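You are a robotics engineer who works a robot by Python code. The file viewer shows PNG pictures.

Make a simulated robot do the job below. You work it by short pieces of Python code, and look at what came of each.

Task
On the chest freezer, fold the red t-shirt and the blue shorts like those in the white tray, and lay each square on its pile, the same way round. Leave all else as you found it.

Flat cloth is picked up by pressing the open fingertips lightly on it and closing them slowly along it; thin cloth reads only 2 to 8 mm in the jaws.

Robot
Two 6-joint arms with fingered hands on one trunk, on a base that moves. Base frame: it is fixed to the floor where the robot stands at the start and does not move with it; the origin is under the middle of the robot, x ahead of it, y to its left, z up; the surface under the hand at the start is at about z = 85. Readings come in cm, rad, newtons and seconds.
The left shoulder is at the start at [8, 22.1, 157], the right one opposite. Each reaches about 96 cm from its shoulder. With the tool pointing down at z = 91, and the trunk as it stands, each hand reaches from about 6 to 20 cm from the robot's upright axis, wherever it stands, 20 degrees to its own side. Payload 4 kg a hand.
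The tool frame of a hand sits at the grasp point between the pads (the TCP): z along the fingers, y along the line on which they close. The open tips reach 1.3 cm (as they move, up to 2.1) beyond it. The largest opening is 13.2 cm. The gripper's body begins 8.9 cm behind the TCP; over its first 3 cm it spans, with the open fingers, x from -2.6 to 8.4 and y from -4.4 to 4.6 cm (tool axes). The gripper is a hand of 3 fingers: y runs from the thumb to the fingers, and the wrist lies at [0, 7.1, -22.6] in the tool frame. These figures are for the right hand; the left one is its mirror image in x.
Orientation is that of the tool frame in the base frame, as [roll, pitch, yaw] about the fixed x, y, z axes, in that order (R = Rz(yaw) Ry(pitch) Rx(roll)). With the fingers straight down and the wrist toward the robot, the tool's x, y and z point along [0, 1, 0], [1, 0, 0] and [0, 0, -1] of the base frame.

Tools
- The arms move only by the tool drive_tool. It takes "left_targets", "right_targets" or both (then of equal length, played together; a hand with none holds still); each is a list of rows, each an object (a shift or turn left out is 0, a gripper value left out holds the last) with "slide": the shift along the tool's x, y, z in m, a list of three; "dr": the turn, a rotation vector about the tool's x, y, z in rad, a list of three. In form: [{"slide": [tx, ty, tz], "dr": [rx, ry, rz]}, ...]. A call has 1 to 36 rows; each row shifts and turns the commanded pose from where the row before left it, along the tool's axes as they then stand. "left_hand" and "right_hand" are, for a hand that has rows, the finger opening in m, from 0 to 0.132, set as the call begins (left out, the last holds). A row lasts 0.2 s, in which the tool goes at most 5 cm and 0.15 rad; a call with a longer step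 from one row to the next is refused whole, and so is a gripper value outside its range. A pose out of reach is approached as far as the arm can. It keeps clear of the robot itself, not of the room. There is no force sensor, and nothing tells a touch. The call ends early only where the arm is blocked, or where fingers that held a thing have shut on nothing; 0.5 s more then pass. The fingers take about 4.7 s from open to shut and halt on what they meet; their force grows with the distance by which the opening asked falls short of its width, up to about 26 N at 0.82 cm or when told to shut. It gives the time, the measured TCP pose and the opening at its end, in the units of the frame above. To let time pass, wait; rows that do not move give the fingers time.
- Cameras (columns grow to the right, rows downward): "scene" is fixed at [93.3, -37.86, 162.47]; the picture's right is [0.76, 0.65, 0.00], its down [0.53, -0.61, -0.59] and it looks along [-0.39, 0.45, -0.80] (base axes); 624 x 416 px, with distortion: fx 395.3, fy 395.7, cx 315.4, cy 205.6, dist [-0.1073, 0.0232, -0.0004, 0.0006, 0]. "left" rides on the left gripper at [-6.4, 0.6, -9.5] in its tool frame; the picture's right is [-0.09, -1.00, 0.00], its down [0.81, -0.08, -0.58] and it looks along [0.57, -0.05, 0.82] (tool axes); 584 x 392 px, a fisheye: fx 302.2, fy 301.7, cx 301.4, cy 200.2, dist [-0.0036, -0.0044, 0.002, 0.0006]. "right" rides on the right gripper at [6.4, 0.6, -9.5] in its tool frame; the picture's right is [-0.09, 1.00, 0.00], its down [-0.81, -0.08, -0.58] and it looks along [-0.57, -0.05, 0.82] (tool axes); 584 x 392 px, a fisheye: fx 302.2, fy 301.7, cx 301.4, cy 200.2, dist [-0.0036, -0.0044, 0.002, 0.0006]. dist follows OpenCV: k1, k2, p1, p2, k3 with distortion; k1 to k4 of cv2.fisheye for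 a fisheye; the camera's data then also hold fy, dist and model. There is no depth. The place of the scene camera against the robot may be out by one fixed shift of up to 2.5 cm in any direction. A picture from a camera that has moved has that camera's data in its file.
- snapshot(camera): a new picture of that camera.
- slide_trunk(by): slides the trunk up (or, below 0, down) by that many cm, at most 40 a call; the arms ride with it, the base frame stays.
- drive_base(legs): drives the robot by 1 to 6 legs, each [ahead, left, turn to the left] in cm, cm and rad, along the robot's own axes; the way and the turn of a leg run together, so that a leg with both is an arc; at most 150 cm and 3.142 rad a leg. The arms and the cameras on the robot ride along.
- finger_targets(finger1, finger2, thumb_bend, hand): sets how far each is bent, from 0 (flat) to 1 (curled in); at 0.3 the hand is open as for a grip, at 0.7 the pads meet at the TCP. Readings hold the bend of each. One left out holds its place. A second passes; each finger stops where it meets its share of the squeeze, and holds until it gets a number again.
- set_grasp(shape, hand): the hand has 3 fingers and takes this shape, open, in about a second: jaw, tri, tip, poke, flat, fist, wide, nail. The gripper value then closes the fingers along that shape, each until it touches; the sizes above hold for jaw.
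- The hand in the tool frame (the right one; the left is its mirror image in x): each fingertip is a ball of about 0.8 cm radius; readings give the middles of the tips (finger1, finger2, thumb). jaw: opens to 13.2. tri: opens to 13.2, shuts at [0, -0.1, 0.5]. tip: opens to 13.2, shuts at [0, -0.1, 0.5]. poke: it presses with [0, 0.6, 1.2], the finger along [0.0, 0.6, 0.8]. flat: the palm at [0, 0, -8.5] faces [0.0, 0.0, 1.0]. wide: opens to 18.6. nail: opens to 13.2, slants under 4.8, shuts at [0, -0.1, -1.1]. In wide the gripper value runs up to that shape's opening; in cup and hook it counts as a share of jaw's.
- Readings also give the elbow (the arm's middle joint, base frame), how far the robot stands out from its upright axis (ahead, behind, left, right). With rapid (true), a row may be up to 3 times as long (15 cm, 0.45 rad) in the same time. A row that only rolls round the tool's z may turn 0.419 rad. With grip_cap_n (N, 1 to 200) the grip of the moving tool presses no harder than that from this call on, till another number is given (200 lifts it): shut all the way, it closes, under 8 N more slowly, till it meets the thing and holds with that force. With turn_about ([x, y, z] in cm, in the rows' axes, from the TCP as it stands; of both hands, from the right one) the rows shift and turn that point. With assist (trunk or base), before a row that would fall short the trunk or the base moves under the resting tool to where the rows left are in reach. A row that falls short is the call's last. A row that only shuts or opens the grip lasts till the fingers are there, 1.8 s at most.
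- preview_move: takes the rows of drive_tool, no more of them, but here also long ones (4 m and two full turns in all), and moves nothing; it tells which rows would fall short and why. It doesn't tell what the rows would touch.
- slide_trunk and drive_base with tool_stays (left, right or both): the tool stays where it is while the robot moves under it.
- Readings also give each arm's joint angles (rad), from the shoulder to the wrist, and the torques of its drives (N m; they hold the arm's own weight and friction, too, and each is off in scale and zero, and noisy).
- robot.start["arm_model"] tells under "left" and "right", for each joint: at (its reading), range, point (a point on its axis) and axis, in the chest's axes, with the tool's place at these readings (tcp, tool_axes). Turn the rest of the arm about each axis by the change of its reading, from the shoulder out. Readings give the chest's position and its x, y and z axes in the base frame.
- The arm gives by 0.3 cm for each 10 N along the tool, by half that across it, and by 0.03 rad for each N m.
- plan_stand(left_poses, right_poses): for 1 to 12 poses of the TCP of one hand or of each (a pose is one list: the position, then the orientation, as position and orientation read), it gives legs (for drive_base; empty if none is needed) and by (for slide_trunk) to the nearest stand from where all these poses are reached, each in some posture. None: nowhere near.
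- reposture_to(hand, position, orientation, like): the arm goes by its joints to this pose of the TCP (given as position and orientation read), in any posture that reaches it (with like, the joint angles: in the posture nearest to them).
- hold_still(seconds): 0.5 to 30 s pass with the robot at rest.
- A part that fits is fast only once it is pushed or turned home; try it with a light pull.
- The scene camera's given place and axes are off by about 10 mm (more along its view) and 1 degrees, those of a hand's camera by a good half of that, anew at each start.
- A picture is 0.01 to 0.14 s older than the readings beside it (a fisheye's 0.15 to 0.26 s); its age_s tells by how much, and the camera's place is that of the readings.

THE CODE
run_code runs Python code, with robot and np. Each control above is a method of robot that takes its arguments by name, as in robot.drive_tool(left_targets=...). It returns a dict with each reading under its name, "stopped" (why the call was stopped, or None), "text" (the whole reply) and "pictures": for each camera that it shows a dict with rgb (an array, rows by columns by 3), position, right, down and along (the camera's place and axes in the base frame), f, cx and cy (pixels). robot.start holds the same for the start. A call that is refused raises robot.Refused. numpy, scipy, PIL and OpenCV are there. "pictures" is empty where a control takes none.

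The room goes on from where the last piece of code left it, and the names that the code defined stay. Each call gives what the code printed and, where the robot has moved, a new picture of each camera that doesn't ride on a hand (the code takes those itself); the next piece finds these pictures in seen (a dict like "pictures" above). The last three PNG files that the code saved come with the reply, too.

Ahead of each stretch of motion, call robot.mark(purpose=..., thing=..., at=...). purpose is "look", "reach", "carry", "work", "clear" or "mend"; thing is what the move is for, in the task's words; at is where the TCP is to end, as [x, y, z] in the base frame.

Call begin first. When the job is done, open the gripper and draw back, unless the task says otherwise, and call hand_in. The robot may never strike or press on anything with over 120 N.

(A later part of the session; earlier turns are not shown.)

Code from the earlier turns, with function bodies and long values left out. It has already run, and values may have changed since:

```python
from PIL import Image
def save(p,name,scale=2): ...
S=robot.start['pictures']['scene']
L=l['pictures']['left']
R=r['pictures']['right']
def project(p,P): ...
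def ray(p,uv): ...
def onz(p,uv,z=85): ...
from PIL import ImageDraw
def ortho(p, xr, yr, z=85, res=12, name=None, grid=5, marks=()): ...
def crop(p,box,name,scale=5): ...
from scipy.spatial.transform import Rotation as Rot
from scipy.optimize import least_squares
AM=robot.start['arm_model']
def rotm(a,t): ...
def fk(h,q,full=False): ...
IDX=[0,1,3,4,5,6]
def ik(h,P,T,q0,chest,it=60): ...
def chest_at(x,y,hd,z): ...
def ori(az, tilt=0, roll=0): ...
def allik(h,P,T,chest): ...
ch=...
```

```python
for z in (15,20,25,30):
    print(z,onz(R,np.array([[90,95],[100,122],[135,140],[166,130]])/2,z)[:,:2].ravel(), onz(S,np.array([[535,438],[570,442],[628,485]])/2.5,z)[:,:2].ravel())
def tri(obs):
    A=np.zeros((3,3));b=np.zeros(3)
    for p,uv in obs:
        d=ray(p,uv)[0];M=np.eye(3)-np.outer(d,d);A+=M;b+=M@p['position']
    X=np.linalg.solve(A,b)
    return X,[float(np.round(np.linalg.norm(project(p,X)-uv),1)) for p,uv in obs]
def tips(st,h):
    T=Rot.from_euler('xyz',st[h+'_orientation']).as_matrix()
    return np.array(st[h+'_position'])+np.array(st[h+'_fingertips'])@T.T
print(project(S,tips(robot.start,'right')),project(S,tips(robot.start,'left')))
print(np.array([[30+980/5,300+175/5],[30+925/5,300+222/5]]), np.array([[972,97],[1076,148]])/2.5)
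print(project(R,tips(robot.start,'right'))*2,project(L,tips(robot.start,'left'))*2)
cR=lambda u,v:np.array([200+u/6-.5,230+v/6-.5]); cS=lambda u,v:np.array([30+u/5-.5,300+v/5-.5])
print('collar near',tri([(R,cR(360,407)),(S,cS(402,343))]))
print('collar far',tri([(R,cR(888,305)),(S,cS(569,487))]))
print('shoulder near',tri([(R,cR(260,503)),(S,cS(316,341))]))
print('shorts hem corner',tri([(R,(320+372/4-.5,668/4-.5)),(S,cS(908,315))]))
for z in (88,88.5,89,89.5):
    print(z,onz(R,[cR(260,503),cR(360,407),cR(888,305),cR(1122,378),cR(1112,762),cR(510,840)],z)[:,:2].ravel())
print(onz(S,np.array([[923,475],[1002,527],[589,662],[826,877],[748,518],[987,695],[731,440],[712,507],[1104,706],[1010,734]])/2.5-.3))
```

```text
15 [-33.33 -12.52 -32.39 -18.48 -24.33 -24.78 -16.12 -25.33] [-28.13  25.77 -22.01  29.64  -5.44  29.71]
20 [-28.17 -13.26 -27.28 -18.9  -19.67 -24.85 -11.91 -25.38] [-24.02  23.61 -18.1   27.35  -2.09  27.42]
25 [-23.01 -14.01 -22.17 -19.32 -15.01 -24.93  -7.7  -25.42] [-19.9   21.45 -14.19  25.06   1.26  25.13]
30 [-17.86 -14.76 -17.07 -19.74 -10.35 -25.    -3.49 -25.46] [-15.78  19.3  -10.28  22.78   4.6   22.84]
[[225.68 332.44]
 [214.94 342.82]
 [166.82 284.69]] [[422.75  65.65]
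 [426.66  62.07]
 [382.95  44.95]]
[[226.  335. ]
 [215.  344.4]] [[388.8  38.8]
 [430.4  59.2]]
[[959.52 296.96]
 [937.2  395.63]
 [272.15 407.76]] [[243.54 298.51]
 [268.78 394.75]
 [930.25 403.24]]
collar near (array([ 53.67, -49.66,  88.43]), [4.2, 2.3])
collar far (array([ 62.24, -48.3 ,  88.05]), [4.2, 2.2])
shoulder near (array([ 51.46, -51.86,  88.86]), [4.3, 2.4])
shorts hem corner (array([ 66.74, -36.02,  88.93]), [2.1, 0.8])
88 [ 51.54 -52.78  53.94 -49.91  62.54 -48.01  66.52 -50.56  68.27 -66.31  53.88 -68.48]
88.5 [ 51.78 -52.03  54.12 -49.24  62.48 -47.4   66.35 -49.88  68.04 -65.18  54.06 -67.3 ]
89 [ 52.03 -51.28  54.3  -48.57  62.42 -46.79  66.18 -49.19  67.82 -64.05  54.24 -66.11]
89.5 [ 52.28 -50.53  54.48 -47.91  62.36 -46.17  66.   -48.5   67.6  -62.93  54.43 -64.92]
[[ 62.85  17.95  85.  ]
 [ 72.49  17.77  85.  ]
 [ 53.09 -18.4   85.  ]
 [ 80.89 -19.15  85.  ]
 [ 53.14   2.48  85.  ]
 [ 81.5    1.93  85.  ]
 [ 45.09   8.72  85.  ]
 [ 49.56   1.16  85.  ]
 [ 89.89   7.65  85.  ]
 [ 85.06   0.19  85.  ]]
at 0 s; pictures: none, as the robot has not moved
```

```python
def margin(h,q):
    rg=np.array(AM[h]['range']); m=np.minimum(q-rg[:,0],rg[:,1]-q); m[2]=9; m[3]-=.25
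    return m.min(),int(m.argmin())
def follow(h,poses,q0,ch):
    q=np.array(q0,float);out=[]
    for P,T in poses:
        q,e=ik(h,P,T,q,ch,40); out.append((q.copy(),e))
    return out
ch0=chest_at(0,0,0,157)
for h,sg,p0 in (('right',1,[46,-16,108]),('left',-1,[39,10,108])):
    ps=[(p0,ori(sg*a)) for a in range(0,181,20)]
    for q,e in follow(h,ps,AM[h]['at'],ch0): print(h,q,round(e,3))
def foldposes(h,az):
    if h=='left': pts=[(47,6.5,86,0),(60,6.5,95,-10),(73,6.5,88,-30),(87.5,5.5,86,0),(75,5.5,96,10),(61,5.5,89,30)]
    else: pts=[(55,-16.5,86,0),(60,-16.5,91,-10),(66,-16.5,88,-30),(79,-17,86,0),(74,-17,91,10),(68,-17,88,30)]
    return [(p[:3],rotm([0,1,0],-np.radians(p[3]))@ori(az)) for p in pts]
for bx,by,hd,zc in ((0,-5,0,125),(5,-5,0,130),(8,-5,0,135),(8,-5,0,130),(10,-5,.13,135),(12,-5,.13,135),(12,-5,.13,140)):
    ch=chest_at(bx,by,hd,zc)
    for h,az,q0 in (('left',-168,[0,.6,0,1.2,0,-1,2.7]),('right',168,[0,.6,0,1.2,0,-1,-2.7])):
        best=[]
        for s in (1,-1):
            q0[6]*=-1
            o=follow(h,foldposes(h,az),q0,ch)
            best.append((max(e for q,e in o),o))
        o=min(best,key=lambda a:a[0])[1]
        print(bx,by,hd,zc,h,[(round(margin(h,q)[0],2),margin(h,q)[1]) if e<2e-3 else 'X' for q,e in o], round(min(fk(h,q,True)[2][3][2]+zc for q,e in o)),round(o[0][0][6],2))
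```

```text
right [-0.09  0.26  0.    1.95  0.25 -2.01  0.32] 1.13
right [-0.24  0.26  0.    1.95 -0.27 -2.01 -0.34] 1.119
right [-0.3   0.24  0.    1.84 -0.58 -2.01 -0.83] 0.829
right [-0.32  0.19  0.    1.82 -0.72 -2.01 -1.19] 0.536
right [-0.34  0.13  0.    1.86 -0.78 -2.01 -1.47] 0.258
right [-0.35  0.07  0.    1.93 -0.77 -2.   -1.73] 0.0
right [-0.35  0.    0.    2.   -0.71 -1.8  -1.99] 0.0
right [-0.32 -0.06  0.    2.07 -0.58 -1.6  -2.26] 0.0
right [-0.27 -0.1   0.    2.12 -0.39 -1.43 -2.58] 0.0
right [-0.2  -0.13  0.    2.14 -0.13 -1.33 -2.95] 0.0
left [-0.21  0.13  0.    2.09  0.51 -2.01  0.66] 1.089
left [-0.35  0.13  0.    2.26  0.03 -2.01  0.03] 1.374
left [-0.52  0.13  0.    2.1  -0.49 -2.01 -0.61] 1.121
left [-0.54  0.09  0.    2.01 -0.69 -2.01 -1.02] 0.78
left [-0.55  0.04  0.    2.01 -0.78 -2.01 -1.33] 0.471
left [-0.57 -0.03  0.    2.05 -0.79 -2.01 -1.59] 0.185
left [-0.58 -0.1   0.    2.11 -0.76 -1.94 -1.83] 0.0
left [-0.57 -0.16  0.    2.17 -0.67 -1.73 -2.08] 0.0
left [-0.53 -0.22  0.    2.23 -0.52 -1.52 -2.37] 0.0
left [-0.46 -0.26  0.    2.26 -0.3  -1.36 -2.72] 0.0
0 -5 0 125 left [(np.float64(0.06), 3), (np.float64(0.1), 5), 'X', 'X', (np.float64(0.23), 6), (np.float64(0.23), 3)] 88 -2.74
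0 -5 0 125 right [(np.float64(0.25), 6), (np.float64(0.18), 6), (np.float64(0.18), 6), (np.float64(0.27), 6), (np.float64(0.25), 6), (np.float64(0.4), 6)] 90 -2.76
5 -5 0 130 left [(np.float64(0.02), 3), (np.float64(0.14), 5), (np.float64(0.2), 6), (np.float64(0.07), 3), (np.float64(0.25), 6), (np.float64(0.19), 3)] 92 -2.64
5 -5 0 130 right [(np.float64(0.23), 3), (np.float64(0.21), 6), (np.float64(0.19), 6), (np.float64(0.28), 6), (np.float64(0.27), 6), (np.float64(0.39), 3)] 93 -2.69
8 -5 0 135 left [(np.float64(0.06), 3), (np.float64(0.22), 6), (np.float64(0.21), 6), (np.float64(0.3), 3), (np.float64(0.29), 6), (np.float64(0.23), 3)] 97 -2.54
8 -5 0 135 right [(np.float64(0.25), 3), (np.float64(0.26), 6), (np.float64(0.22), 6), (np.float64(0.31), 6), (np.float64(0.32), 6), (np.float64(0.41), 3)] 97 -2.62
8 -5 0 130 left [(np.float64(-0.05), 3), (np.float64(0.1), 5), (np.float64(0.19), 6), (np.float64(0.34), 6), (np.float64(0.25), 6), (np.float64(0.11), 3)] 92 -2.61
8 -5 0 130 right [(np.float64(0.15), 3), (np.float64(0.2), 5), (np.float64(0.16), 5), (np.float64(0.27), 6), (np.float64(0.27), 6), (np.float64(0.3), 3)] 93 -2.67
10 -5 0.13 135 left [(np.float64(0.08), 3), (np.float64(0.23), 6), (np.float64(0.23), 6), (np.float64(0.11), 3), (np.float64(0.3), 6), (np.float64(0.26), 3)] 97 -2.53
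10 -5 0.13 135 right [(np.float64(0.12), 3), (np.float64(0.24), 3), (np.float64(0.2), 5), (np.float64(0.28), 6), (np.float64(0.3), 6), (np.float64(0.28), 3)] 97 -2.6
12 -5 0.13 135 left [(np.float64(0.04), 3), (np.float64(0.21), 5), (np.float64(0.22), 6), (np.float64(0.4), 6), (np.float64(0.3), 6), (np.float64(0.21), 3)] 98 -2.5
12 -5 0.13 135 right [(np.float64(0.07), 3), (np.float64(0.18), 3), (np.float64(0.17), 5), (np.float64(0.28), 6), (np.float64(0.3), 6), (np.float64(0.23), 3)] 98 -2.57
12 -5 0.13 140 left [(np.float64(0.17), 3), (np.float64(0.27), 6), (np.float64(0.25), 6), (np.float64(0.02), 3), (np.float64(0.35), 6), (np.float64(0.34), 3)] 103 -2.43
12 -5 0.13 140 right [(np.float64(0.2), 3), (np.float64(0.28), 3), (np.float64(0.23), 6), (np.float64(0.32), 6), (np.float64(0.35), 6), (np.float64(0.37), 3)] 103 -2.51
at 0 s; pictures: none, as the robot has not moved
```

```python
ST=dict(robot.start)
def meas(h,st=None):
    st=st or ST
    return np.array(st[h+'_position'],float),Rot.from_euler('xyz',st[h+'_orientation']).as_matrix()
def chest(st=None):
    st=st or ST
    A=np.array(st['chest axes'],float).T; u,s,vt=np.linalg.svd(A)
    return np.array(st['chest position'],float),u@vt
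CMD={h:meas(h) for h in ('left','right')}
def lean(T,deg,az=0):
    a=np.radians(az); return rotm([np.sin(a),-np.cos(a),0],np.radians(deg))@T   # fingers lean toward heading az
def rows_of(h,poses,start=None):
    P,T=start or CMD[h]; rows=[]
    for p,t in poses:
        p=np.asarray(p,float)
        rows.append({'slide':[float(v) for v in T.T@(p-P)/100],'dr':[float(v) for v in Rot.from_matrix(T.T@t).as_rotvec()]}); P,T=p,t
    return rows
def check(h,poses,ch=None,q0=None,start=None,verbose=False):
    o=follow(h,poses,ST[h+'_joint angles'] if q0 is None else q0,ch or chest())
    rows=rows_of(h,poses,start)
    ms=[margin(h,q) for q,e in o]; i=int(np.argmin([m[0] for m in ms]))
    dq=max([np.abs(o[k+1][0]-o[k][0]).max() for k in range(len(o)-1)]+[0])
    print(h,'n',len(poses),'maxerr %.3f'%max(e for q,e in o),'margin %.2f j%d row%d'%(ms[i][0],ms[i][1]+1,i),'step %.1fcm %.3frad dq %.2f'%(max(np.linalg.norm(r['slide']) for r in rows)*100,max(np.linalg.norm(r['dr']) for r in rows),dq),'qend',o[-1][0])
    if verbose:
        for q,e in o: print('  ',q,round(e,3))
    return o
def upd(r):
    global ST
    ST={**ST,**{k:v for k,v in r.items() if k!='pictures'}}
def report(r):
    print('t',r.get('clock'),'stopped',r['stopped'])
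    for h in ('left','right'):
        P,T=meas(h); print(' ',h,P,'err',P-CMD[h][0],'rot %.3f'%np.linalg.norm(Rot.from_matrix(CMD[h][1].T@T).as_rotvec()),'open',ST[h+'_opening'])
def go(left=None,right=None,lh=None,rh=None,quiet=False,**kw):
    a={}
    if left is not None:
        a['left_targets']=rows_of('left',left)
        if lh is not None:a['left_hand']=lh/100
    if right is not None:
        a['right_targets']=rows_of('right',right)
        if rh is not None:a['right_hand']=rh/100
    r=robot.drive_tool(**a,**kw); upd(r)
    for h,ps in (('left',left),('right',right)):
        if ps is not None: CMD[h]=meas(h) if r['stopped'] else (np.asarray(ps[-1][0],float),ps[-1][1])
    if not quiet or r['stopped']: report(r)
    return r
def preview(left=None,right=None):
    a={}
    if left is not None:a['left_targets']=rows_of('left',left)
    if right is not None:a['right_targets']=rows_of('right',right)
    print(robot.preview_move(**a)['text'])
def ease(n,a=.2):
    t=np.arange(1,n+1)/n; v=1/(1-a)
    return np.where(t<a,v*t*t/(2*a),np.where(t>1-a,1-v*(1-t)**2/(2*a),v*(t-a/2)))
def snap(c): return robot.snapshot(camera=c)['pictures'][c]
def first(h,sg,Pe,n=32):
    P0,T0=CMD[h]; out=[]
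    for s in ease(n,.12):
        ln=np.interp(s,[0,.14,.3,.5,.8,1],[0,20,27,22,5,0])
        u=s*s*(3-2*s)
        P=P0+(np.array(Pe)-P0)*np.array([s,u,1-(1-u)**1.3])
        out.append((P,lean(ori(sg*168*np.interp(s,[0,.14,1],[0,.08,1])),ln)))
    return out
pl=first('left',-1,[39.3,11.3,113]);pr=first('right',1,[47,-11.5,113])
check('left',pl,verbose=True);check('right',pr,verbose=True);preview(pl,pr)
```

```text
left n 32 maxerr 0.000 margin -0.04 j4 row31 step 2.7cm 0.117rad dq 0.14 qend [-0.47 -0.18  0.    2.35 -0.41 -1.59 -2.6 ]
   [ 0.71  0.58  0.    0.85 -0.47 -1.94 -0.78] 0.0
   [ 0.72  0.54  0.    0.92 -0.46 -1.93 -0.81] 0.0
   [ 0.73  0.48  0.    1.02 -0.45 -1.91 -0.86] 0.0
   [ 0.75  0.41  0.    1.16 -0.42 -1.87 -0.93] 0.0
   [ 0.76  0.33  0.    1.29 -0.38 -1.83 -0.98] 0.0
   [ 0.77  0.25  0.    1.42 -0.35 -1.78 -1.04] 0.0
   [ 0.75  0.19  0.    1.51 -0.37 -1.74 -1.12] 0.0
   [ 0.72  0.12  0.    1.61 -0.38 -1.7  -1.19] 0.0
   [ 0.7   0.06  0.    1.71 -0.39 -1.65 -1.25] 0.0
   [ 0.66 -0.01  0.    1.8  -0.4  -1.6  -1.3 ] 0.0
   [ 0.61 -0.07  0.    1.88 -0.43 -1.57 -1.36] 0.0
   [ 0.55 -0.11  0.    1.95 -0.46 -1.55 -1.4 ] 0.0
   [ 0.48 -0.16  0.    2.01 -0.5  -1.54 -1.45] 0.0
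   [ 0.41 -0.2   0.    2.07 -0.54 -1.54 -1.49] 0.0
   [ 0.32 -0.23  0.    2.13 -0.57 -1.54 -1.52] 0.0
   [ 0.23 -0.26  0.    2.18 -0.61 -1.54 -1.56] 0.0
   [ 0.14 -0.28  0.    2.21 -0.65 -1.57 -1.61] 0.0
   [ 0.04 -0.28  0.    2.24 -0.68 -1.6  -1.66] 0.0
   [-0.05 -0.28  0.    2.27 -0.71 -1.63 -1.72] 0.0
   [-0.14 -0.27  0.    2.28 -0.73 -1.65 -1.79] 0.0
   [-0.22 -0.25  0.    2.3  -0.74 -1.68 -1.86] 0.0
   [-0.28 -0.24  0.    2.3  -0.74 -1.7  -1.93] 0.0
   [-0.34 -0.22  0.    2.31 -0.73 -1.71 -2.01] 0.0
   [-0.39 -0.2   0.    2.31 -0.71 -1.72 -2.09] 0.0
   [-0.43 -0.18  0.    2.31 -0.68 -1.72 -2.17] 0.0
   [-0.46 -0.18  0.    2.32 -0.65 -1.7  -2.24] 0.0
   [-0.48 -0.17  0.    2.33 -0.61 -1.68 -2.32] 0.0
   [-0.49 -0.17  0.    2.33 -0.56 -1.65 -2.4 ] 0.0
   [-0.49 -0.18  0.    2.34 -0.5  -1.62 -2.48] 0.0
   [-0.48 -0.18  0.    2.35 -0.45 -1.6  -2.54] 0.0
   [-0.47 -0.18  0.    2.35 -0.42 -1.59 -2.58] 0.0
   [-0.47 -0.18  0.    2.35 -0.41 -1.59 -2.6 ] 0.0
right n 32 maxerr 0.030 margin 0.00 j6 row1 step 1.5cm 0.117rad dq 0.17 qend [-0.36  0.    0.    2.17 -0.35 -1.55 -2.68]
   [ 0.17  0.7   0.    0.63 -0.13 -2.01 -0.2 ] 0.0
   [ 0.17  0.64  0.    0.74 -0.14 -2.01 -0.22] 0.02
   [ 0.17  0.56  0.    0.89 -0.16 -2.01 -0.27] 0.03
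   [ 0.17  0.47  0.    1.06 -0.18 -2.01 -0.32] 0.013
   [ 0.16  0.38  0.    1.22 -0.2  -1.98 -0.37] 0.0
   [ 0.15  0.3   0.    1.35 -0.22 -1.94 -0.42] 0.0
   [ 0.13  0.26  0.    1.42 -0.28 -1.92 -0.51] 0.0
   [ 0.1   0.21  0.    1.49 -0.34 -1.89 -0.59] 0.0
   [ 0.07  0.17  0.    1.56 -0.39 -1.86 -0.66] 0.0
   [ 0.04  0.13  0.    1.63 -0.44 -1.83 -0.73] 0.0
   [ 0.    0.11  0.    1.68 -0.5  -1.82 -0.81] 0.0
   [-0.03  0.09  0.    1.72 -0.55 -1.82 -0.9 ] 0.0
   [-0.07  0.08  0.    1.76 -0.6  -1.81 -0.99] 0.0
   [-0.11  0.07  0.    1.8  -0.65 -1.81 -1.07] 0.0
   [-0.14  0.06  0.    1.84 -0.69 -1.8  -1.16] 0.0
   [-0.18  0.04  0.    1.87 -0.73 -1.78 -1.25] 0.0
   [-0.21  0.05  0.    1.9  -0.75 -1.78 -1.36] 0.0
   [-0.25  0.05  0.    1.92 -0.77 -1.78 -1.47] 0.0
   [-0.27  0.05  0.    1.94 -0.78 -1.77 -1.57] 0.0
   [-0.3   0.05  0.    1.97 -0.79 -1.76 -1.68] 0.0
   [-0.32  0.05  0.    1.99 -0.78 -1.75 -1.79] 0.0
   [-0.34  0.06  0.    2.01 -0.76 -1.73 -1.89] 0.0
   [-0.36  0.06  0.    2.02 -0.74 -1.72 -2.  ] 0.0
   [-0.37  0.06  0.    2.04 -0.7  -1.7  -2.1 ] 0.0
   [-0.38  0.06  0.    2.06 -0.66 -1.68 -2.19] 0.0
   [-0.39  0.05  0.    2.09 -0.62 -1.65 -2.28] 0.0
   [-0.39  0.04  0.    2.11 -0.56 -1.63 -2.38] 0.0
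   [-0.38  0.03  0.    2.13 -0.5  -1.6  -2.47] 0.0
   [-0.38  0.02  0.    2.15 -0.44 -1.58 -2.56] 0.0
   [-0.37  0.01  0.    2.16 -0.39 -1.56 -2.63] 0.0
   [-0.36  0.    0.    2.16 -0.36 -1.56 -2.67] 0.0
   [-0.36  0.    0.    2.17 -0.35 -1.55 -2.68] 0.0
right hand would fall short: row 3, 4, 5, 6, 7, 8, 9, 10, 11, 12, 14 (row 3: joint 5 at its end (1 is at the shoulder); short by 0.4 cm and 0.052 rad; another posture of the arm reaches the last pose; with assist the robot looks for a place from which the rows are in reach)
left fingertips at the last pose, as now bent (base frame): [[31.7, 10.8, 112.5], [32.2, 8.4, 112.5], [46.5, 12.7, 112.6]]
right fingertips at the last pose, as now bent (base frame): [[39.3, -11.2, 112.6], [39.8, -8.9, 112.6], [54.1, -13.1, 112.7]]
at 0 s; pictures: scene
```

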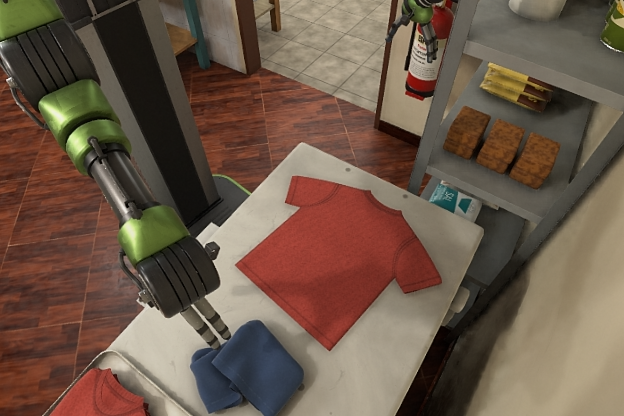

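```python
def first(h,sg,Pe,n=32,bul=0):
    P0,T0=CMD[h]; out=[]
    for s in ease(n,.12):
        ln=np.interp(s,[0,.17,.3,.5,.8,1],[0,26,32,25,6,0])
        u=s*s*(3-2*s)
        P=P0+(np.array(Pe)-P0)*np.array([u,u,1-(1-u)**1.3])
        P[0]+=bul*np.interp(s,[0,.17,.35,.7],[0,1,1,0])
        out.append((P,lean(ori(sg*168*np.interp(s,[0,.17,1],[0,.08,1])),ln)))
    return out
pl=first('left',-1,[40,11.3,110]);pr=first('right',1,[47,-11.5,110],bul=4)
check('left',pl);check('right',pr)
t=robot.preview_move(left_targets=rows_of('left',pl),right_targets=rows_of('right',pr))['text'];print(t)
if 'fall short' not in t:
    robot.mark(purpose='reach',thing='red t-shirt',at=[47,-11.5,110])
    r=go(pl,pr,4,4); print(r['text'])
    L1=snap('left');R1=snap('right');S1=snap('scene');ST1=dict(ST)
    save(L1,'left.png');save(R1,'right.png')
```

```text
left n 32 maxerr 0.000 margin 0.04 j4 row31 step 2.7cm 0.122rad dq 0.13 qend [-0.45 -0.21  0.    2.28 -0.41 -1.49 -2.57]
right n 32 maxerr 0.000 margin 0.01 j6 row0 step 1.7cm 0.122rad dq 0.13 qend [-0.36 -0.03  0.    2.11 -0.36 -1.47 -2.65]
every row is in reach
left fingertips at the last pose, as now bent (base frame): [[32.4, 10.8, 109.5], [32.9, 8.5, 109.5], [47.2, 12.8, 109.6]]
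right fingertips at the last pose, as now bent (base frame): [[39.3, -11.2, 109.6], [39.8, -8.8, 109.6], [54.2, -13.1, 109.7]]
t 7.8 stopped None
  left [ 39.86  11.15 110.04] err [-0.14 -0.15  0.04] rot 0.002 open 4.03
  right [ 46.81 -11.59 110.07] err [-0.19 -0.09  0.07] rot 0.004 open 3.98
clock: 7.8
left_position: [39.86, 11.15, 110.04]
left_orientation: [3.142, -0.002, -1.36]
left_opening: 4.03
left_shape: jaw
left_bend: [0.58, 0.58, 0.58]
left_fingertips: [[-1.19, 2.8, 0.52], [1.17, 2.68, 0.57], [0.01, -2.85, 0.39]]
left_joint angles: [-0.464, -0.211, 0.0, 2.283, -0.414, -1.496, -2.559]
left_joint torques: [-0.06, 4.2, -0.66, 9.06, -0.36, 0.34, -0.03]
left_elbow: [4.3, 23.9, 119.5]
right_position: [46.81, -11.59, 110.07]
right_orientation: [3.138, 0.0, -1.78]
right_opening: 3.98
right_shape: jaw
right_bend: [0.58, 0.58, 0.58]
right_fingertips: [[1.22, 2.73, 0.49], [-1.21, 2.7, 0.43], [-0.02, -2.91, 0.43]]
right_joint angles: [-0.36, -0.042, 0.0, 2.121, -0.354, -1.473, -2.649]
right_joint torques: [-0.66, 6.01, -1.02, 7.2, -0.26, 0.5, 0.15]
right_elbow: [10.1, -21.3, 119.4]
left joints allow a turn about the tool's z of: [0.349, -0.873]
right joints allow a turn about the tool's z of: [1.047, -0.349]
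trunk travel left (down, up): [-82.3, 1.7]
robot x, y, heading: [-0.11, 0.29, 0.003]
stands out: [54.0, 29.0, 32.0, 31.0]
chest position: [0.2, -0.0, 156.99]
chest axes: [[1.0, 0.0, -0.0013], [0.0, 1.0, 0.0], [0.0013, 0.0, 1.0]]
at 8 s; pictures: scene, left.png, right.png
```

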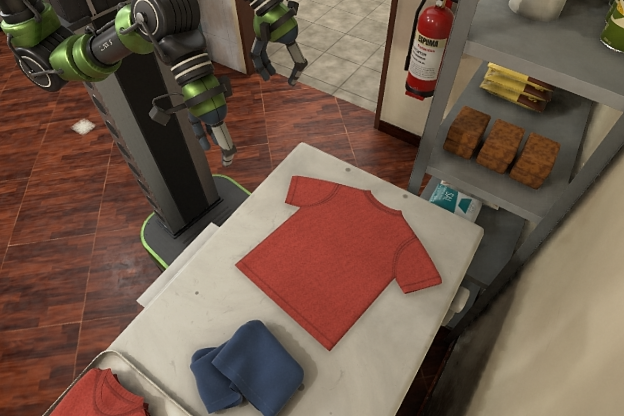

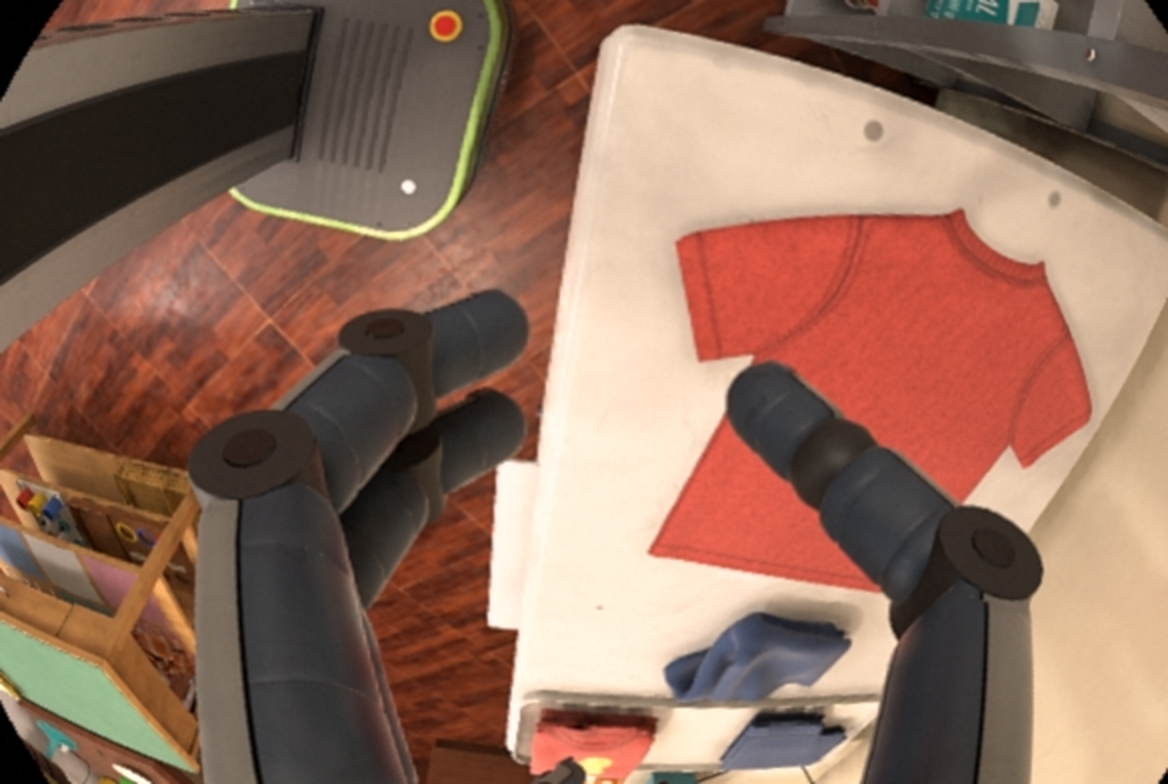

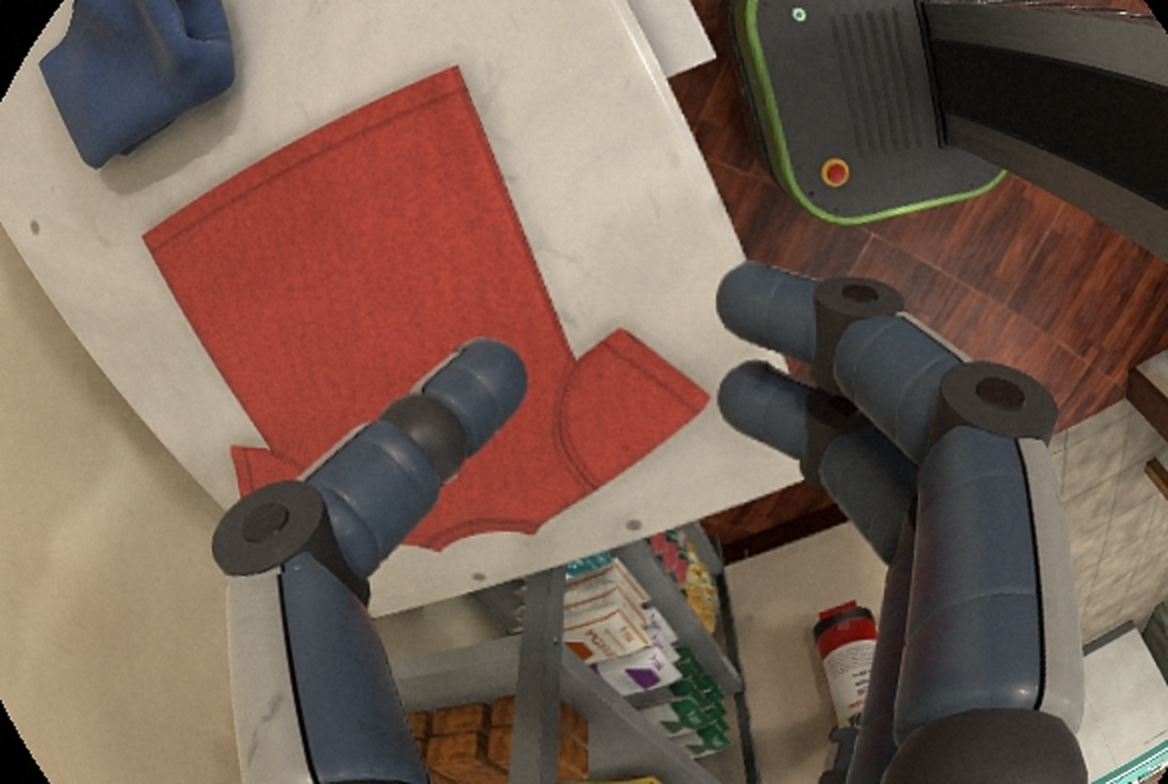

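```python
def overlay(p,st,h,name,box=None,scale=4):
    im=Image.fromarray(p['rgb']).resize((p['rgb'].shape[1]*scale,p['rgb'].shape[0]*scale),Image.BICUBIC);d=ImageDraw.Draw(im)
    for hh in h:
      for c in tips(st,hh):
        v=c-p['position'];v/=np.linalg.norm(v);a=np.cross(v,[.3,.5,1]);a/=np.linalg.norm(a);b=np.cross(v,a)
        pts=[(project(p,c+.8*(a*np.cos(t)+b*np.sin(t)))+.5)*scale for t in np.linspace(0,6.283,30)]
        d.line([tuple(x) for x in pts],fill=(0,255,0))
    if box: im=im.crop([b*scale for b in box])
    im.save(name)
overlay(L1,ST1,['left'],'c1.png',(180,100,460,290),5)
overlay(R1,ST1,['right'],'c2.png',(180,100,460,290),5)
overlay(S1,ST1,['left','right'],'c3.png',(150,20,340,190),6)
for z in (20,25): print(z,onz(L1,np.array([[497,20],[480,120],[462,190],[395,238],[445,25]])/2,z)[:,:2].ravel())
print(tri([(L1,np.array([445,25])/2),(R1,np.array([835,173])/2)]),tri([(L1,np.array([408,186])/2),(R1,np.array([798,14])/2)]))
```

```text
20 [ 21.45  14.58  23.07  -2.36  22.89 -15.06  12.62 -26.81  13.46  12.01]
25 [ 22.28  14.72  23.82  -1.38  23.65 -13.44  13.89 -24.6   14.69  12.27]
(array([15.56, 12.48, 28.69]), [0.2, 0.1]) (array([ 15.8 , -13.57,  28.6 ]), [1.0, 1.1])
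at 8 s; pictures: c1.png, c2.png, c3.png
```

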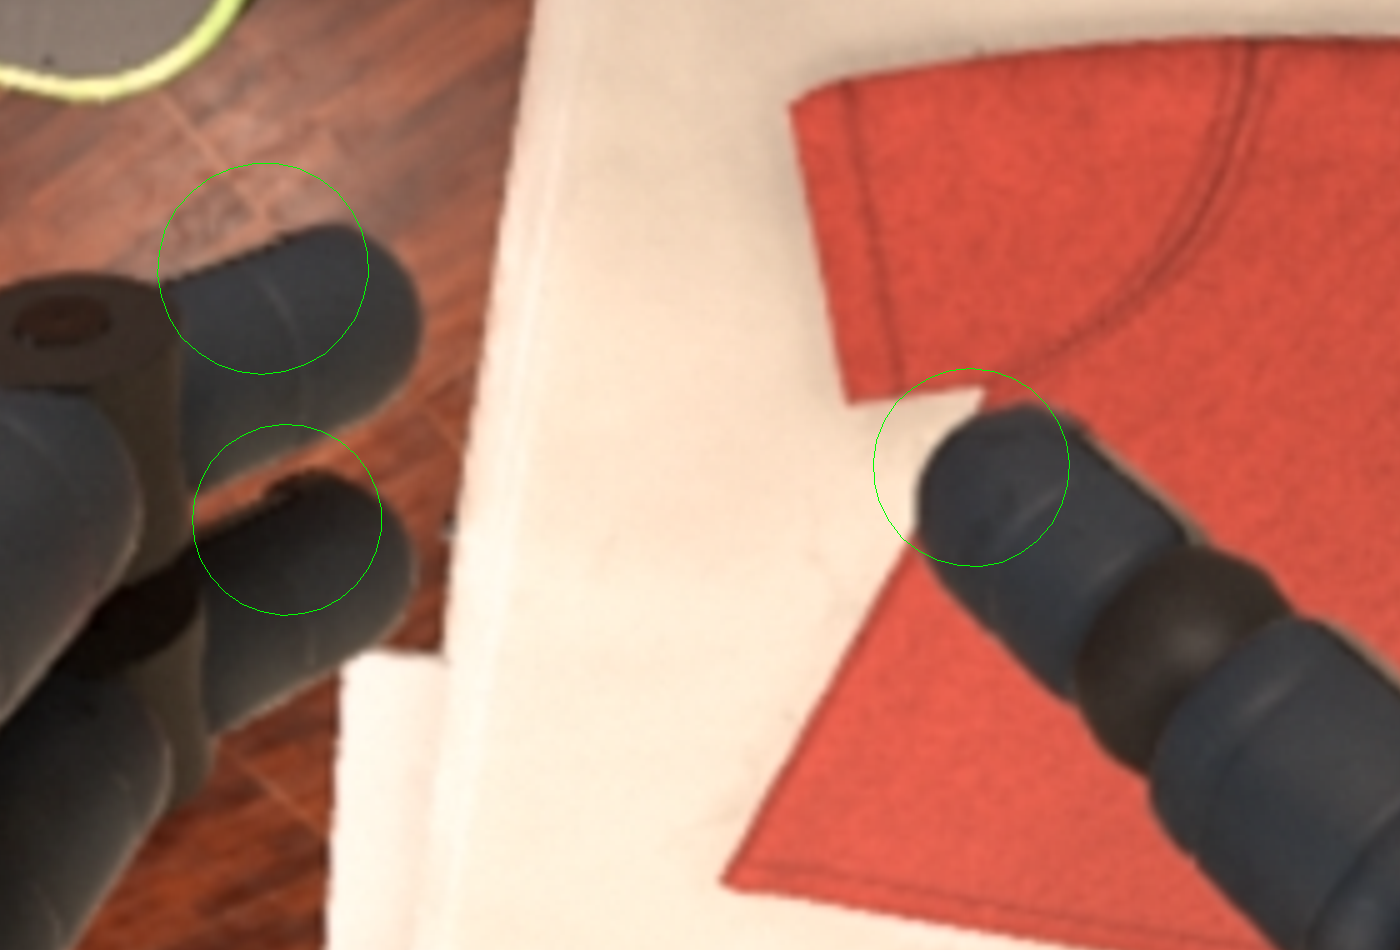

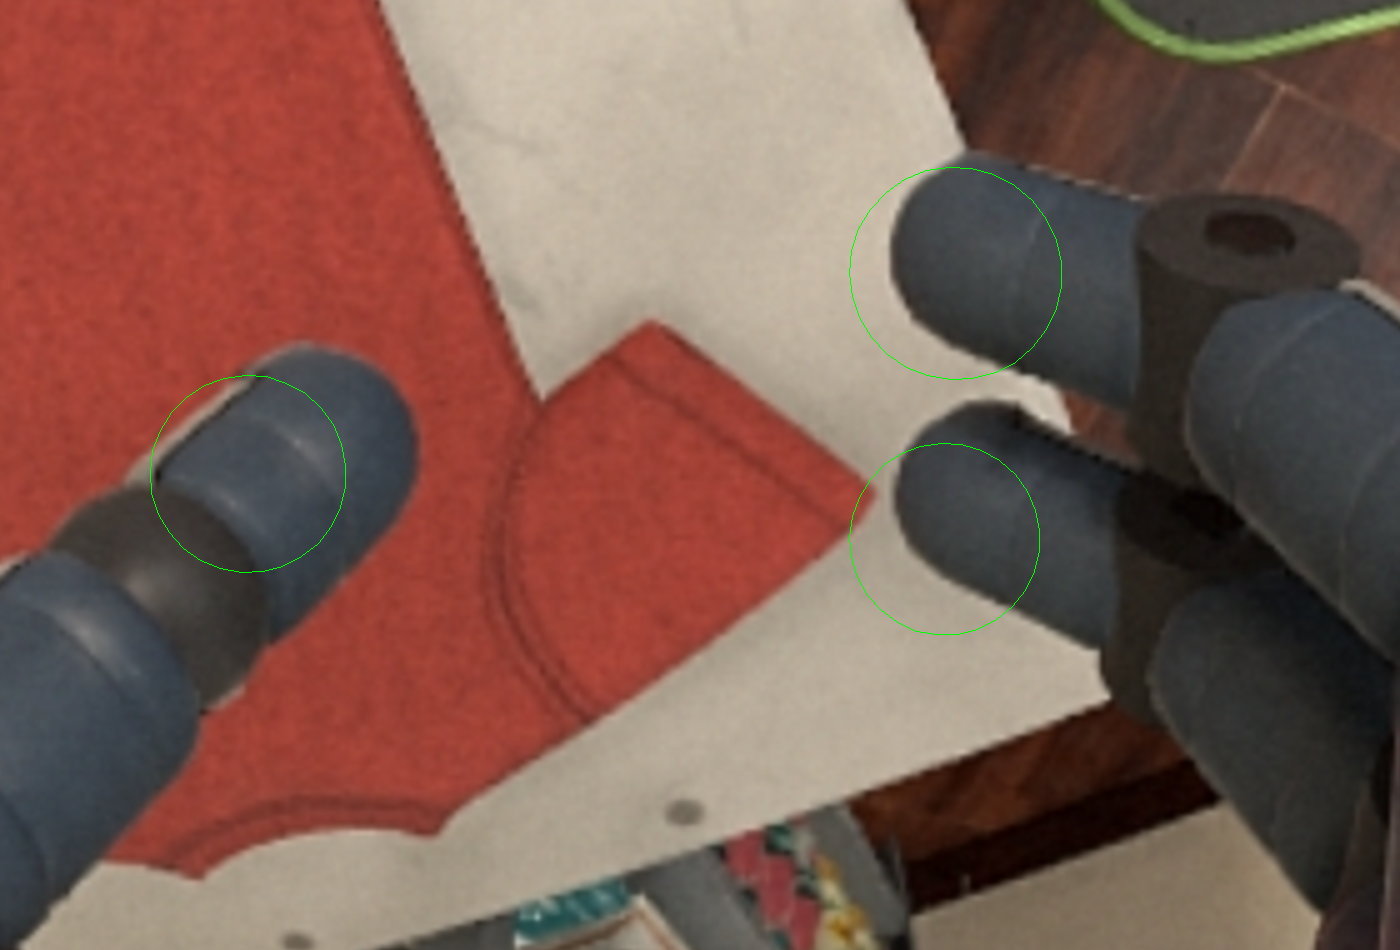

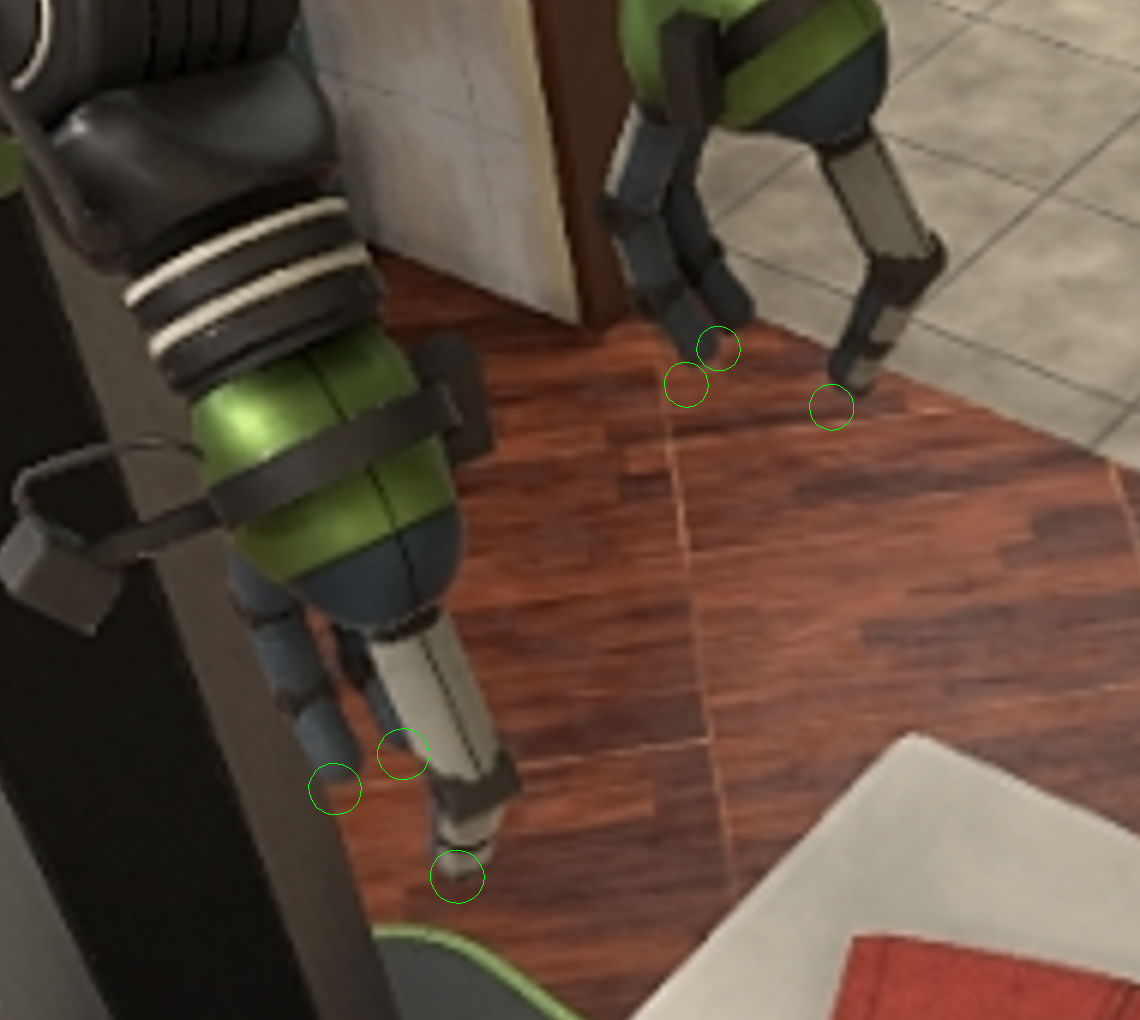

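```python
h2=lambda u,v:np.array([(u+.5)/2-.5,(v+.5)/2-.5]); s25=lambda u,v:np.array([(u+.5)/2.5-.5,(v+.5)/2.5-.5])
c5=lambda u,v:np.array([180+(u+.5)/5-.5,100+(v+.5)/5-.5]); c6=lambda u,v:np.array([150+(u+.5)/6-.5,20+(v+.5)/6-.5])
def corrected(p,c):
    A=np.array([p['right'],p['down'],p['along']]).T; u,s,vt=np.linalg.svd(A);A=u@vt
    B=A@Rot.from_rotvec(c[3:6]).as_matrix()
    return {**p,'position':p['position']+A@c[:3],'right':B[:,0],'down':B[:,1],'along':B[:,2]}
OBS={'hemN':[('L1',c5(721,882)),('R1',h2(458,66)),('S',s25(589,662))],
'hemF':[('R1',h2(143,237)),('S',s25(826,877))],
'pitN':[('L1',c5(985,388)),('R1',c5(543,401)),('S',s25(748,518))],
'slbN':[('L1',c5(848,406)),('R1',c5(654,318)),('S',s25(712,507))],
'sltN':[('L1',c5(790,104)),('R1',c5(876,493)),('S',s25(731,440))],
'colN':[('L1',h2(962,209)),('R1',c5(438,835)),('S',s25(923,475))],
'colF':[('L1',h2(1044,262)),('R1',c5(200,880)),('S',s25(1002,527))],
'slbF':[('L1',h2(1025,467)),('R1',h2(231,446)),('S',s25(1010,734))],
'pitF':[('L1',h2(1011,445)),('R1',h2(268,450)),('S',s25(987,695))],
'sltF':[('L1',h2(1090,418)),('S',s25(1104,706))],
'dotA':[('L1',h2(873,130)),('R1',c5(684,812)),('S',s25(870,424))],
'dotB':[('L1',h2(1054,199)),('R1',c5(297,941)),('S',s25(1014,491))],
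'dotD':[('L1',h2(599,607)),('R',h2(384,142)),('S',np.array([197,292.]))],
'estop':[('L1',h2(445,25)),('R1',h2(835,173))],
'lamp':[('L1',h2(408,186)),('R1',h2(798,14))],
'pcN':[('R',cR(360,407)),('S',cS(402,343))],'pcF':[('R',cR(888,305)),('S',cS(569,487))],
'shc':[('R',np.array([320+372/4-.5,668/4-.5])),('S',cS(908,315))]}
FIX=[('L1',tips(ST1,'left')[i],c5(*uv)) for i,uv in enumerate([(322,323),(325,562),(1012,497)])]+[('R1',tips(ST1,'right')[i],c5(*uv)) for i,uv in enumerate([(992,250),(985,490),(322,437)])]
FIX+=[('S',tips(ST1,'right')[2],c6(463,848)),('S',tips(ST1,'right')[0],c6(335,757)),('S',tips(ST1,'left')[2],c6(850,370)),('S',tips(ST1,'left')[1],c6(695,340)),('S',tips(ST1,'left')[0],c6(733,308)),
 ('S',tips(robot.start,'right')[0],np.array([225.5,334.5])),('S',tips(robot.start,'right')[1],np.array([214.5,343.9]))]
PIC={'L1':(L1,'left'),'R1':(R1,'right'),'R':(R,'right'),'S':(S,'scene')}
names=list(OBS); cams=['left','right','scene']
def res(x):
    C={c:x[6*i:6*i+6] for i,c in enumerate(cams)}; zt=x[18]; X=x[19:].reshape(-1,3)
    Q={k:corrected(p,C[c]) for k,(p,c) in PIC.items()}; r=[]
    for n,P in zip(names,X):
        for k,uv in OBS[n]: r+=list((project(Q[k],P)-uv)/.7)
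        if n.startswith('dot'): r.append((P[2]-zt)/.05)
        elif n[-1] in 'NF' and not n.startswith('pc'): r.append((P[2]-zt-.25)/.1)
    for k,P,uv in FIX: r+=list((project(Q[k],P)-uv)/(1 if k=='S' else 2))
    for c in cams: r+=list(C[c][:3]/(1.5 if c=='scene' else .5))+list(C[c][3:]/(.017 if c=='scene' else .01))
    return np.array(r)
x0=np.r_[np.zeros(18),85,np.array([tri([(PIC[k][0],uv) for k,uv in OBS[n]])[0] for n in names]).ravel()]
sol=least_squares(res,x0,loss='soft_l1');x=sol.x
CAL={c:x[6*i:6*i+6] for i,c in enumerate(cams)};ZT=x[18];PT=dict(zip(names,x[19:].reshape(-1,3)))
print('zt',ZT,'+-',np.sqrt(np.linalg.inv(sol.jac.T@sol.jac)[18,18]),'rms',np.sqrt(np.mean(sol.fun**2)))
for c in cams: print(c,CAL[c][:3],np.degrees(CAL[c][3:]))
for n in names: print(n,PT[n])
def snap(c): return corrected(robot.snapshot(camera=c)['pictures'][c],CAL[c])
L1c=corrected(L1,CAL['left']);R1c=corrected(R1,CAL['right']);S1c=corrected(S1,CAL['scene']);Rc=corrected(R,CAL['right'])
ortho(L1c,(40,110),(-80,-20),88,14,'o1.png')
ortho(S1c,(35,100),(-55,30),ZT,14,'o2.png')
```

```text
zt 85.01581103089501 +- 0.1958199516791947 rms 0.5007202246601116
left [-0.47 -0.24 -0.12] [0.52 0.45 0.19]
right [-0.39  0.41 -0.55] [ 0.61 -0.43  0.87]
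scene [0.17 0.27 2.52] [-0.22 -0.69 -0.02]
hemN [ 53.16 -19.07  85.3 ]
hemF [ 80.06 -19.47  85.23]
pitN [53.26  1.34 85.27]
slbN [49.76 -0.16 85.35]
sltN [45.38  7.17 85.28]
colN [62.5  16.23 85.27]
colF [71.76 16.02 85.25]
slbF [84.17 -0.75 85.34]
pitF [80.62  0.84 85.28]
sltF [88.61  6.3  85.27]
dotA [54.29 18.09 85.  ]
dotB [70.04 20.49 85.  ]
dotD [ 51.68 -28.52  85.01]
estop [14.51 13.44 24.63]
lamp [ 14.41 -13.85  24.07]
pcN [ 53.31 -49.3   88.64]
pcF [ 61.86 -47.97  88.37]
shc [ 66.44 -35.98  89.24]
at 8 s; pictures: o1.png, o2.png
```

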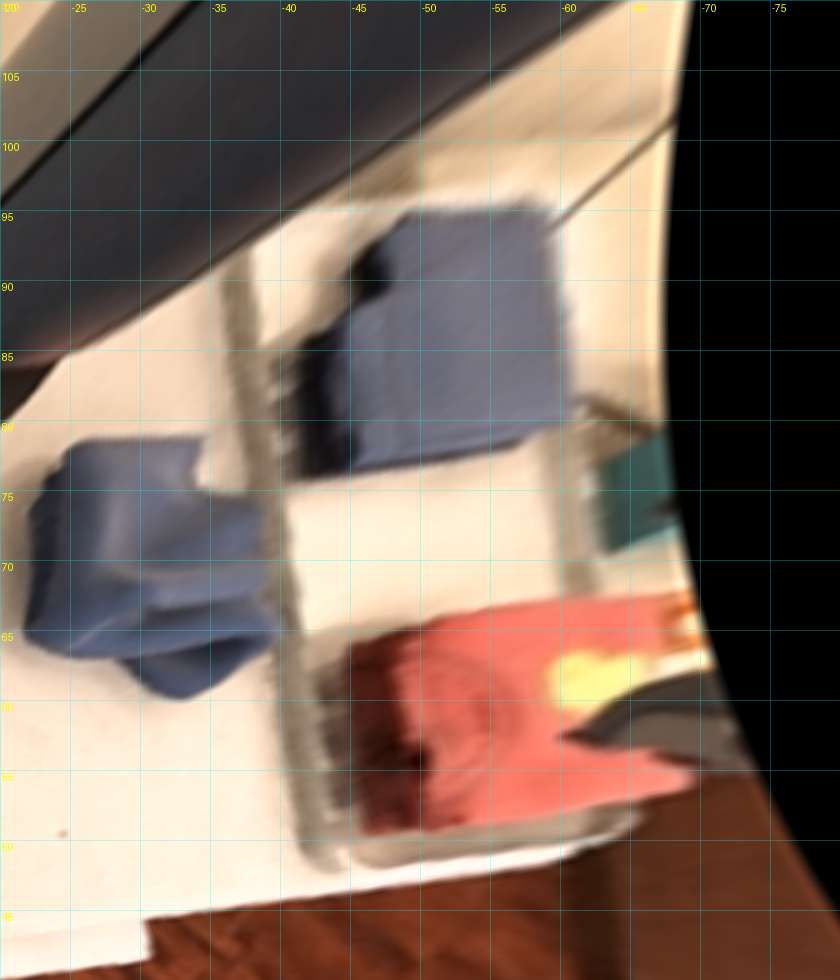

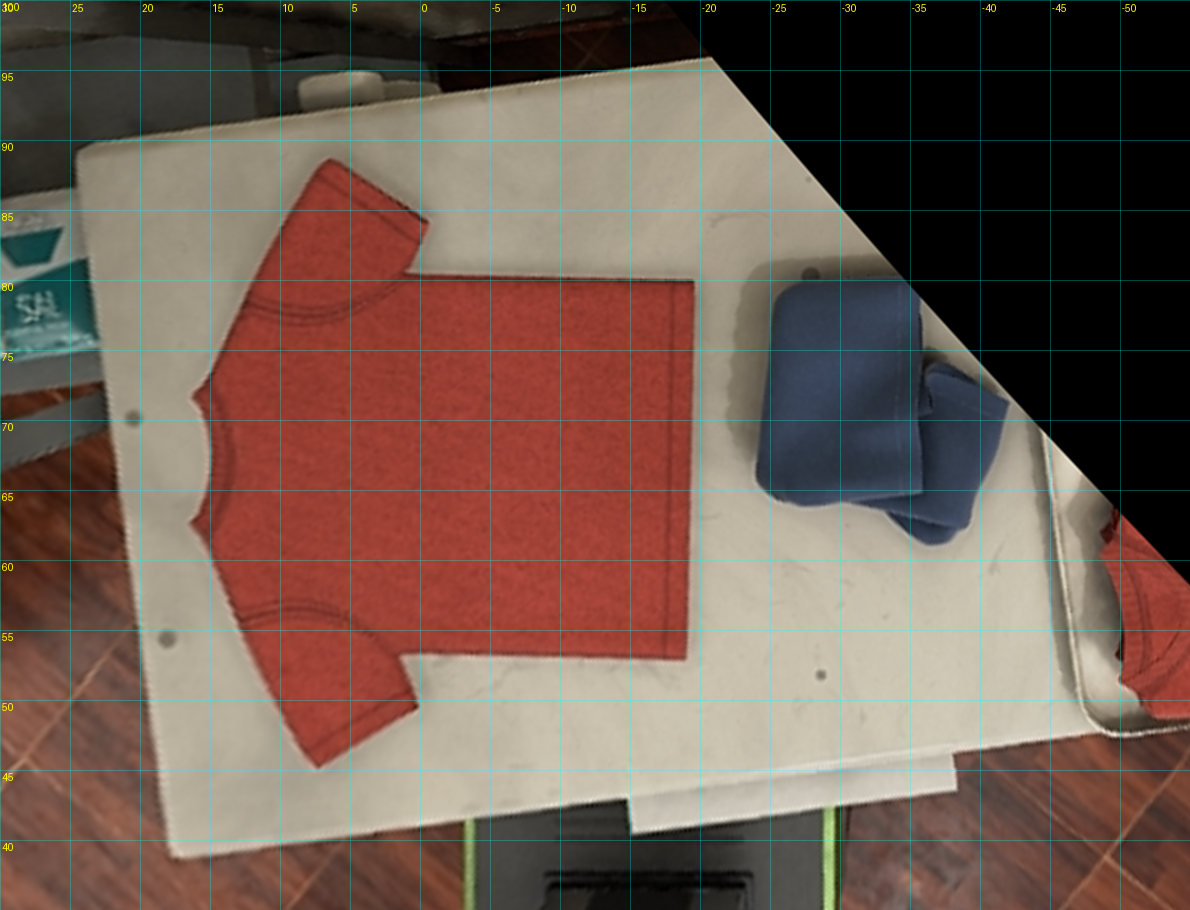

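```python
def resync():
    for h in ('left','right'): CMD[h]=meas(h)
robot.mark(purpose='reach',thing='red t-shirt',at=[56.9,-10.4,91])
r=robot.drive_base(legs=[[9,-5.6,.13]]);upd(r);print(r['stopped'],ST['robot x, y, heading'])
if not r['stopped']:
    r=robot.slide_trunk(by=-19);upd(r)
resync();print(r['text'])
L2=snap('left');R2=snap('right');S2=snap('scene');ST2=dict(ST)
save(L2,'left.png');save(R2,'right.png')
print(onz(L2,project(L2,PT['sltN'])),project(L2,PT['sltN'])*2,project(L2,PT['slbN'])*2,project(R2,PT['hemN'])*2,project(R2,PT['pitN'])*2)
```

```text
None [9.5, -4.69, 0.132]
clock: 12.7
left_position: [47.44, 11.31, 91.14]
left_orientation: [-3.142, -0.002, -1.23]
left_opening: 4.03
left_shape: jaw
left_bend: [0.58, 0.58, 0.58]
left_fingertips: [[-1.19, 2.8, 0.52], [1.17, 2.68, 0.57], [0.01, -2.85, 0.39]]
left_joint angles: [-0.463, -0.213, 0.0, 2.29, -0.414, -1.499, -2.56]
left_joint torques: [0.37, 4.25, -0.81, 8.56, -0.39, 0.43, -0.03]
left_elbow: [10.5, 19.3, 100.5]
right_position: [57.39, -10.41, 91.19]
right_orientation: [-3.14, 0.0, -1.651]
right_opening: 3.98
right_shape: jaw
right_bend: [0.58, 0.58, 0.58]
right_fingertips: [[1.22, 2.73, 0.49], [-1.21, 2.7, 0.43], [-0.02, -2.91, 0.43]]
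right_joint angles: [-0.361, -0.042, 0.0, 2.126, -0.356, -1.473, -2.649]
right_joint torques: [0.42, 5.88, -1.71, 7.73, -0.1, 0.54, 0.19]
right_elbow: [22.2, -24.8, 100.3]
trunk travel left (down, up): [-63.3, 20.7]
robot x, y, heading: [9.5, -4.69, 0.132]
stands out: [54.0, 29.0, 32.0, 31.0]
chest position: [9.68, -4.93, 137.96]
chest axes: [[0.9917, 0.1289, -0.0016], [-0.1289, 0.9917, -0.0001], [0.0016, 0.0003, 1.0]]
[[45.4   6.99 85.  ]] [496.5  371.45] [543.   558.79] [722.77 -65.36] [772.68 525.62]
at 13 s; pictures: scene, left.png, right.png
```

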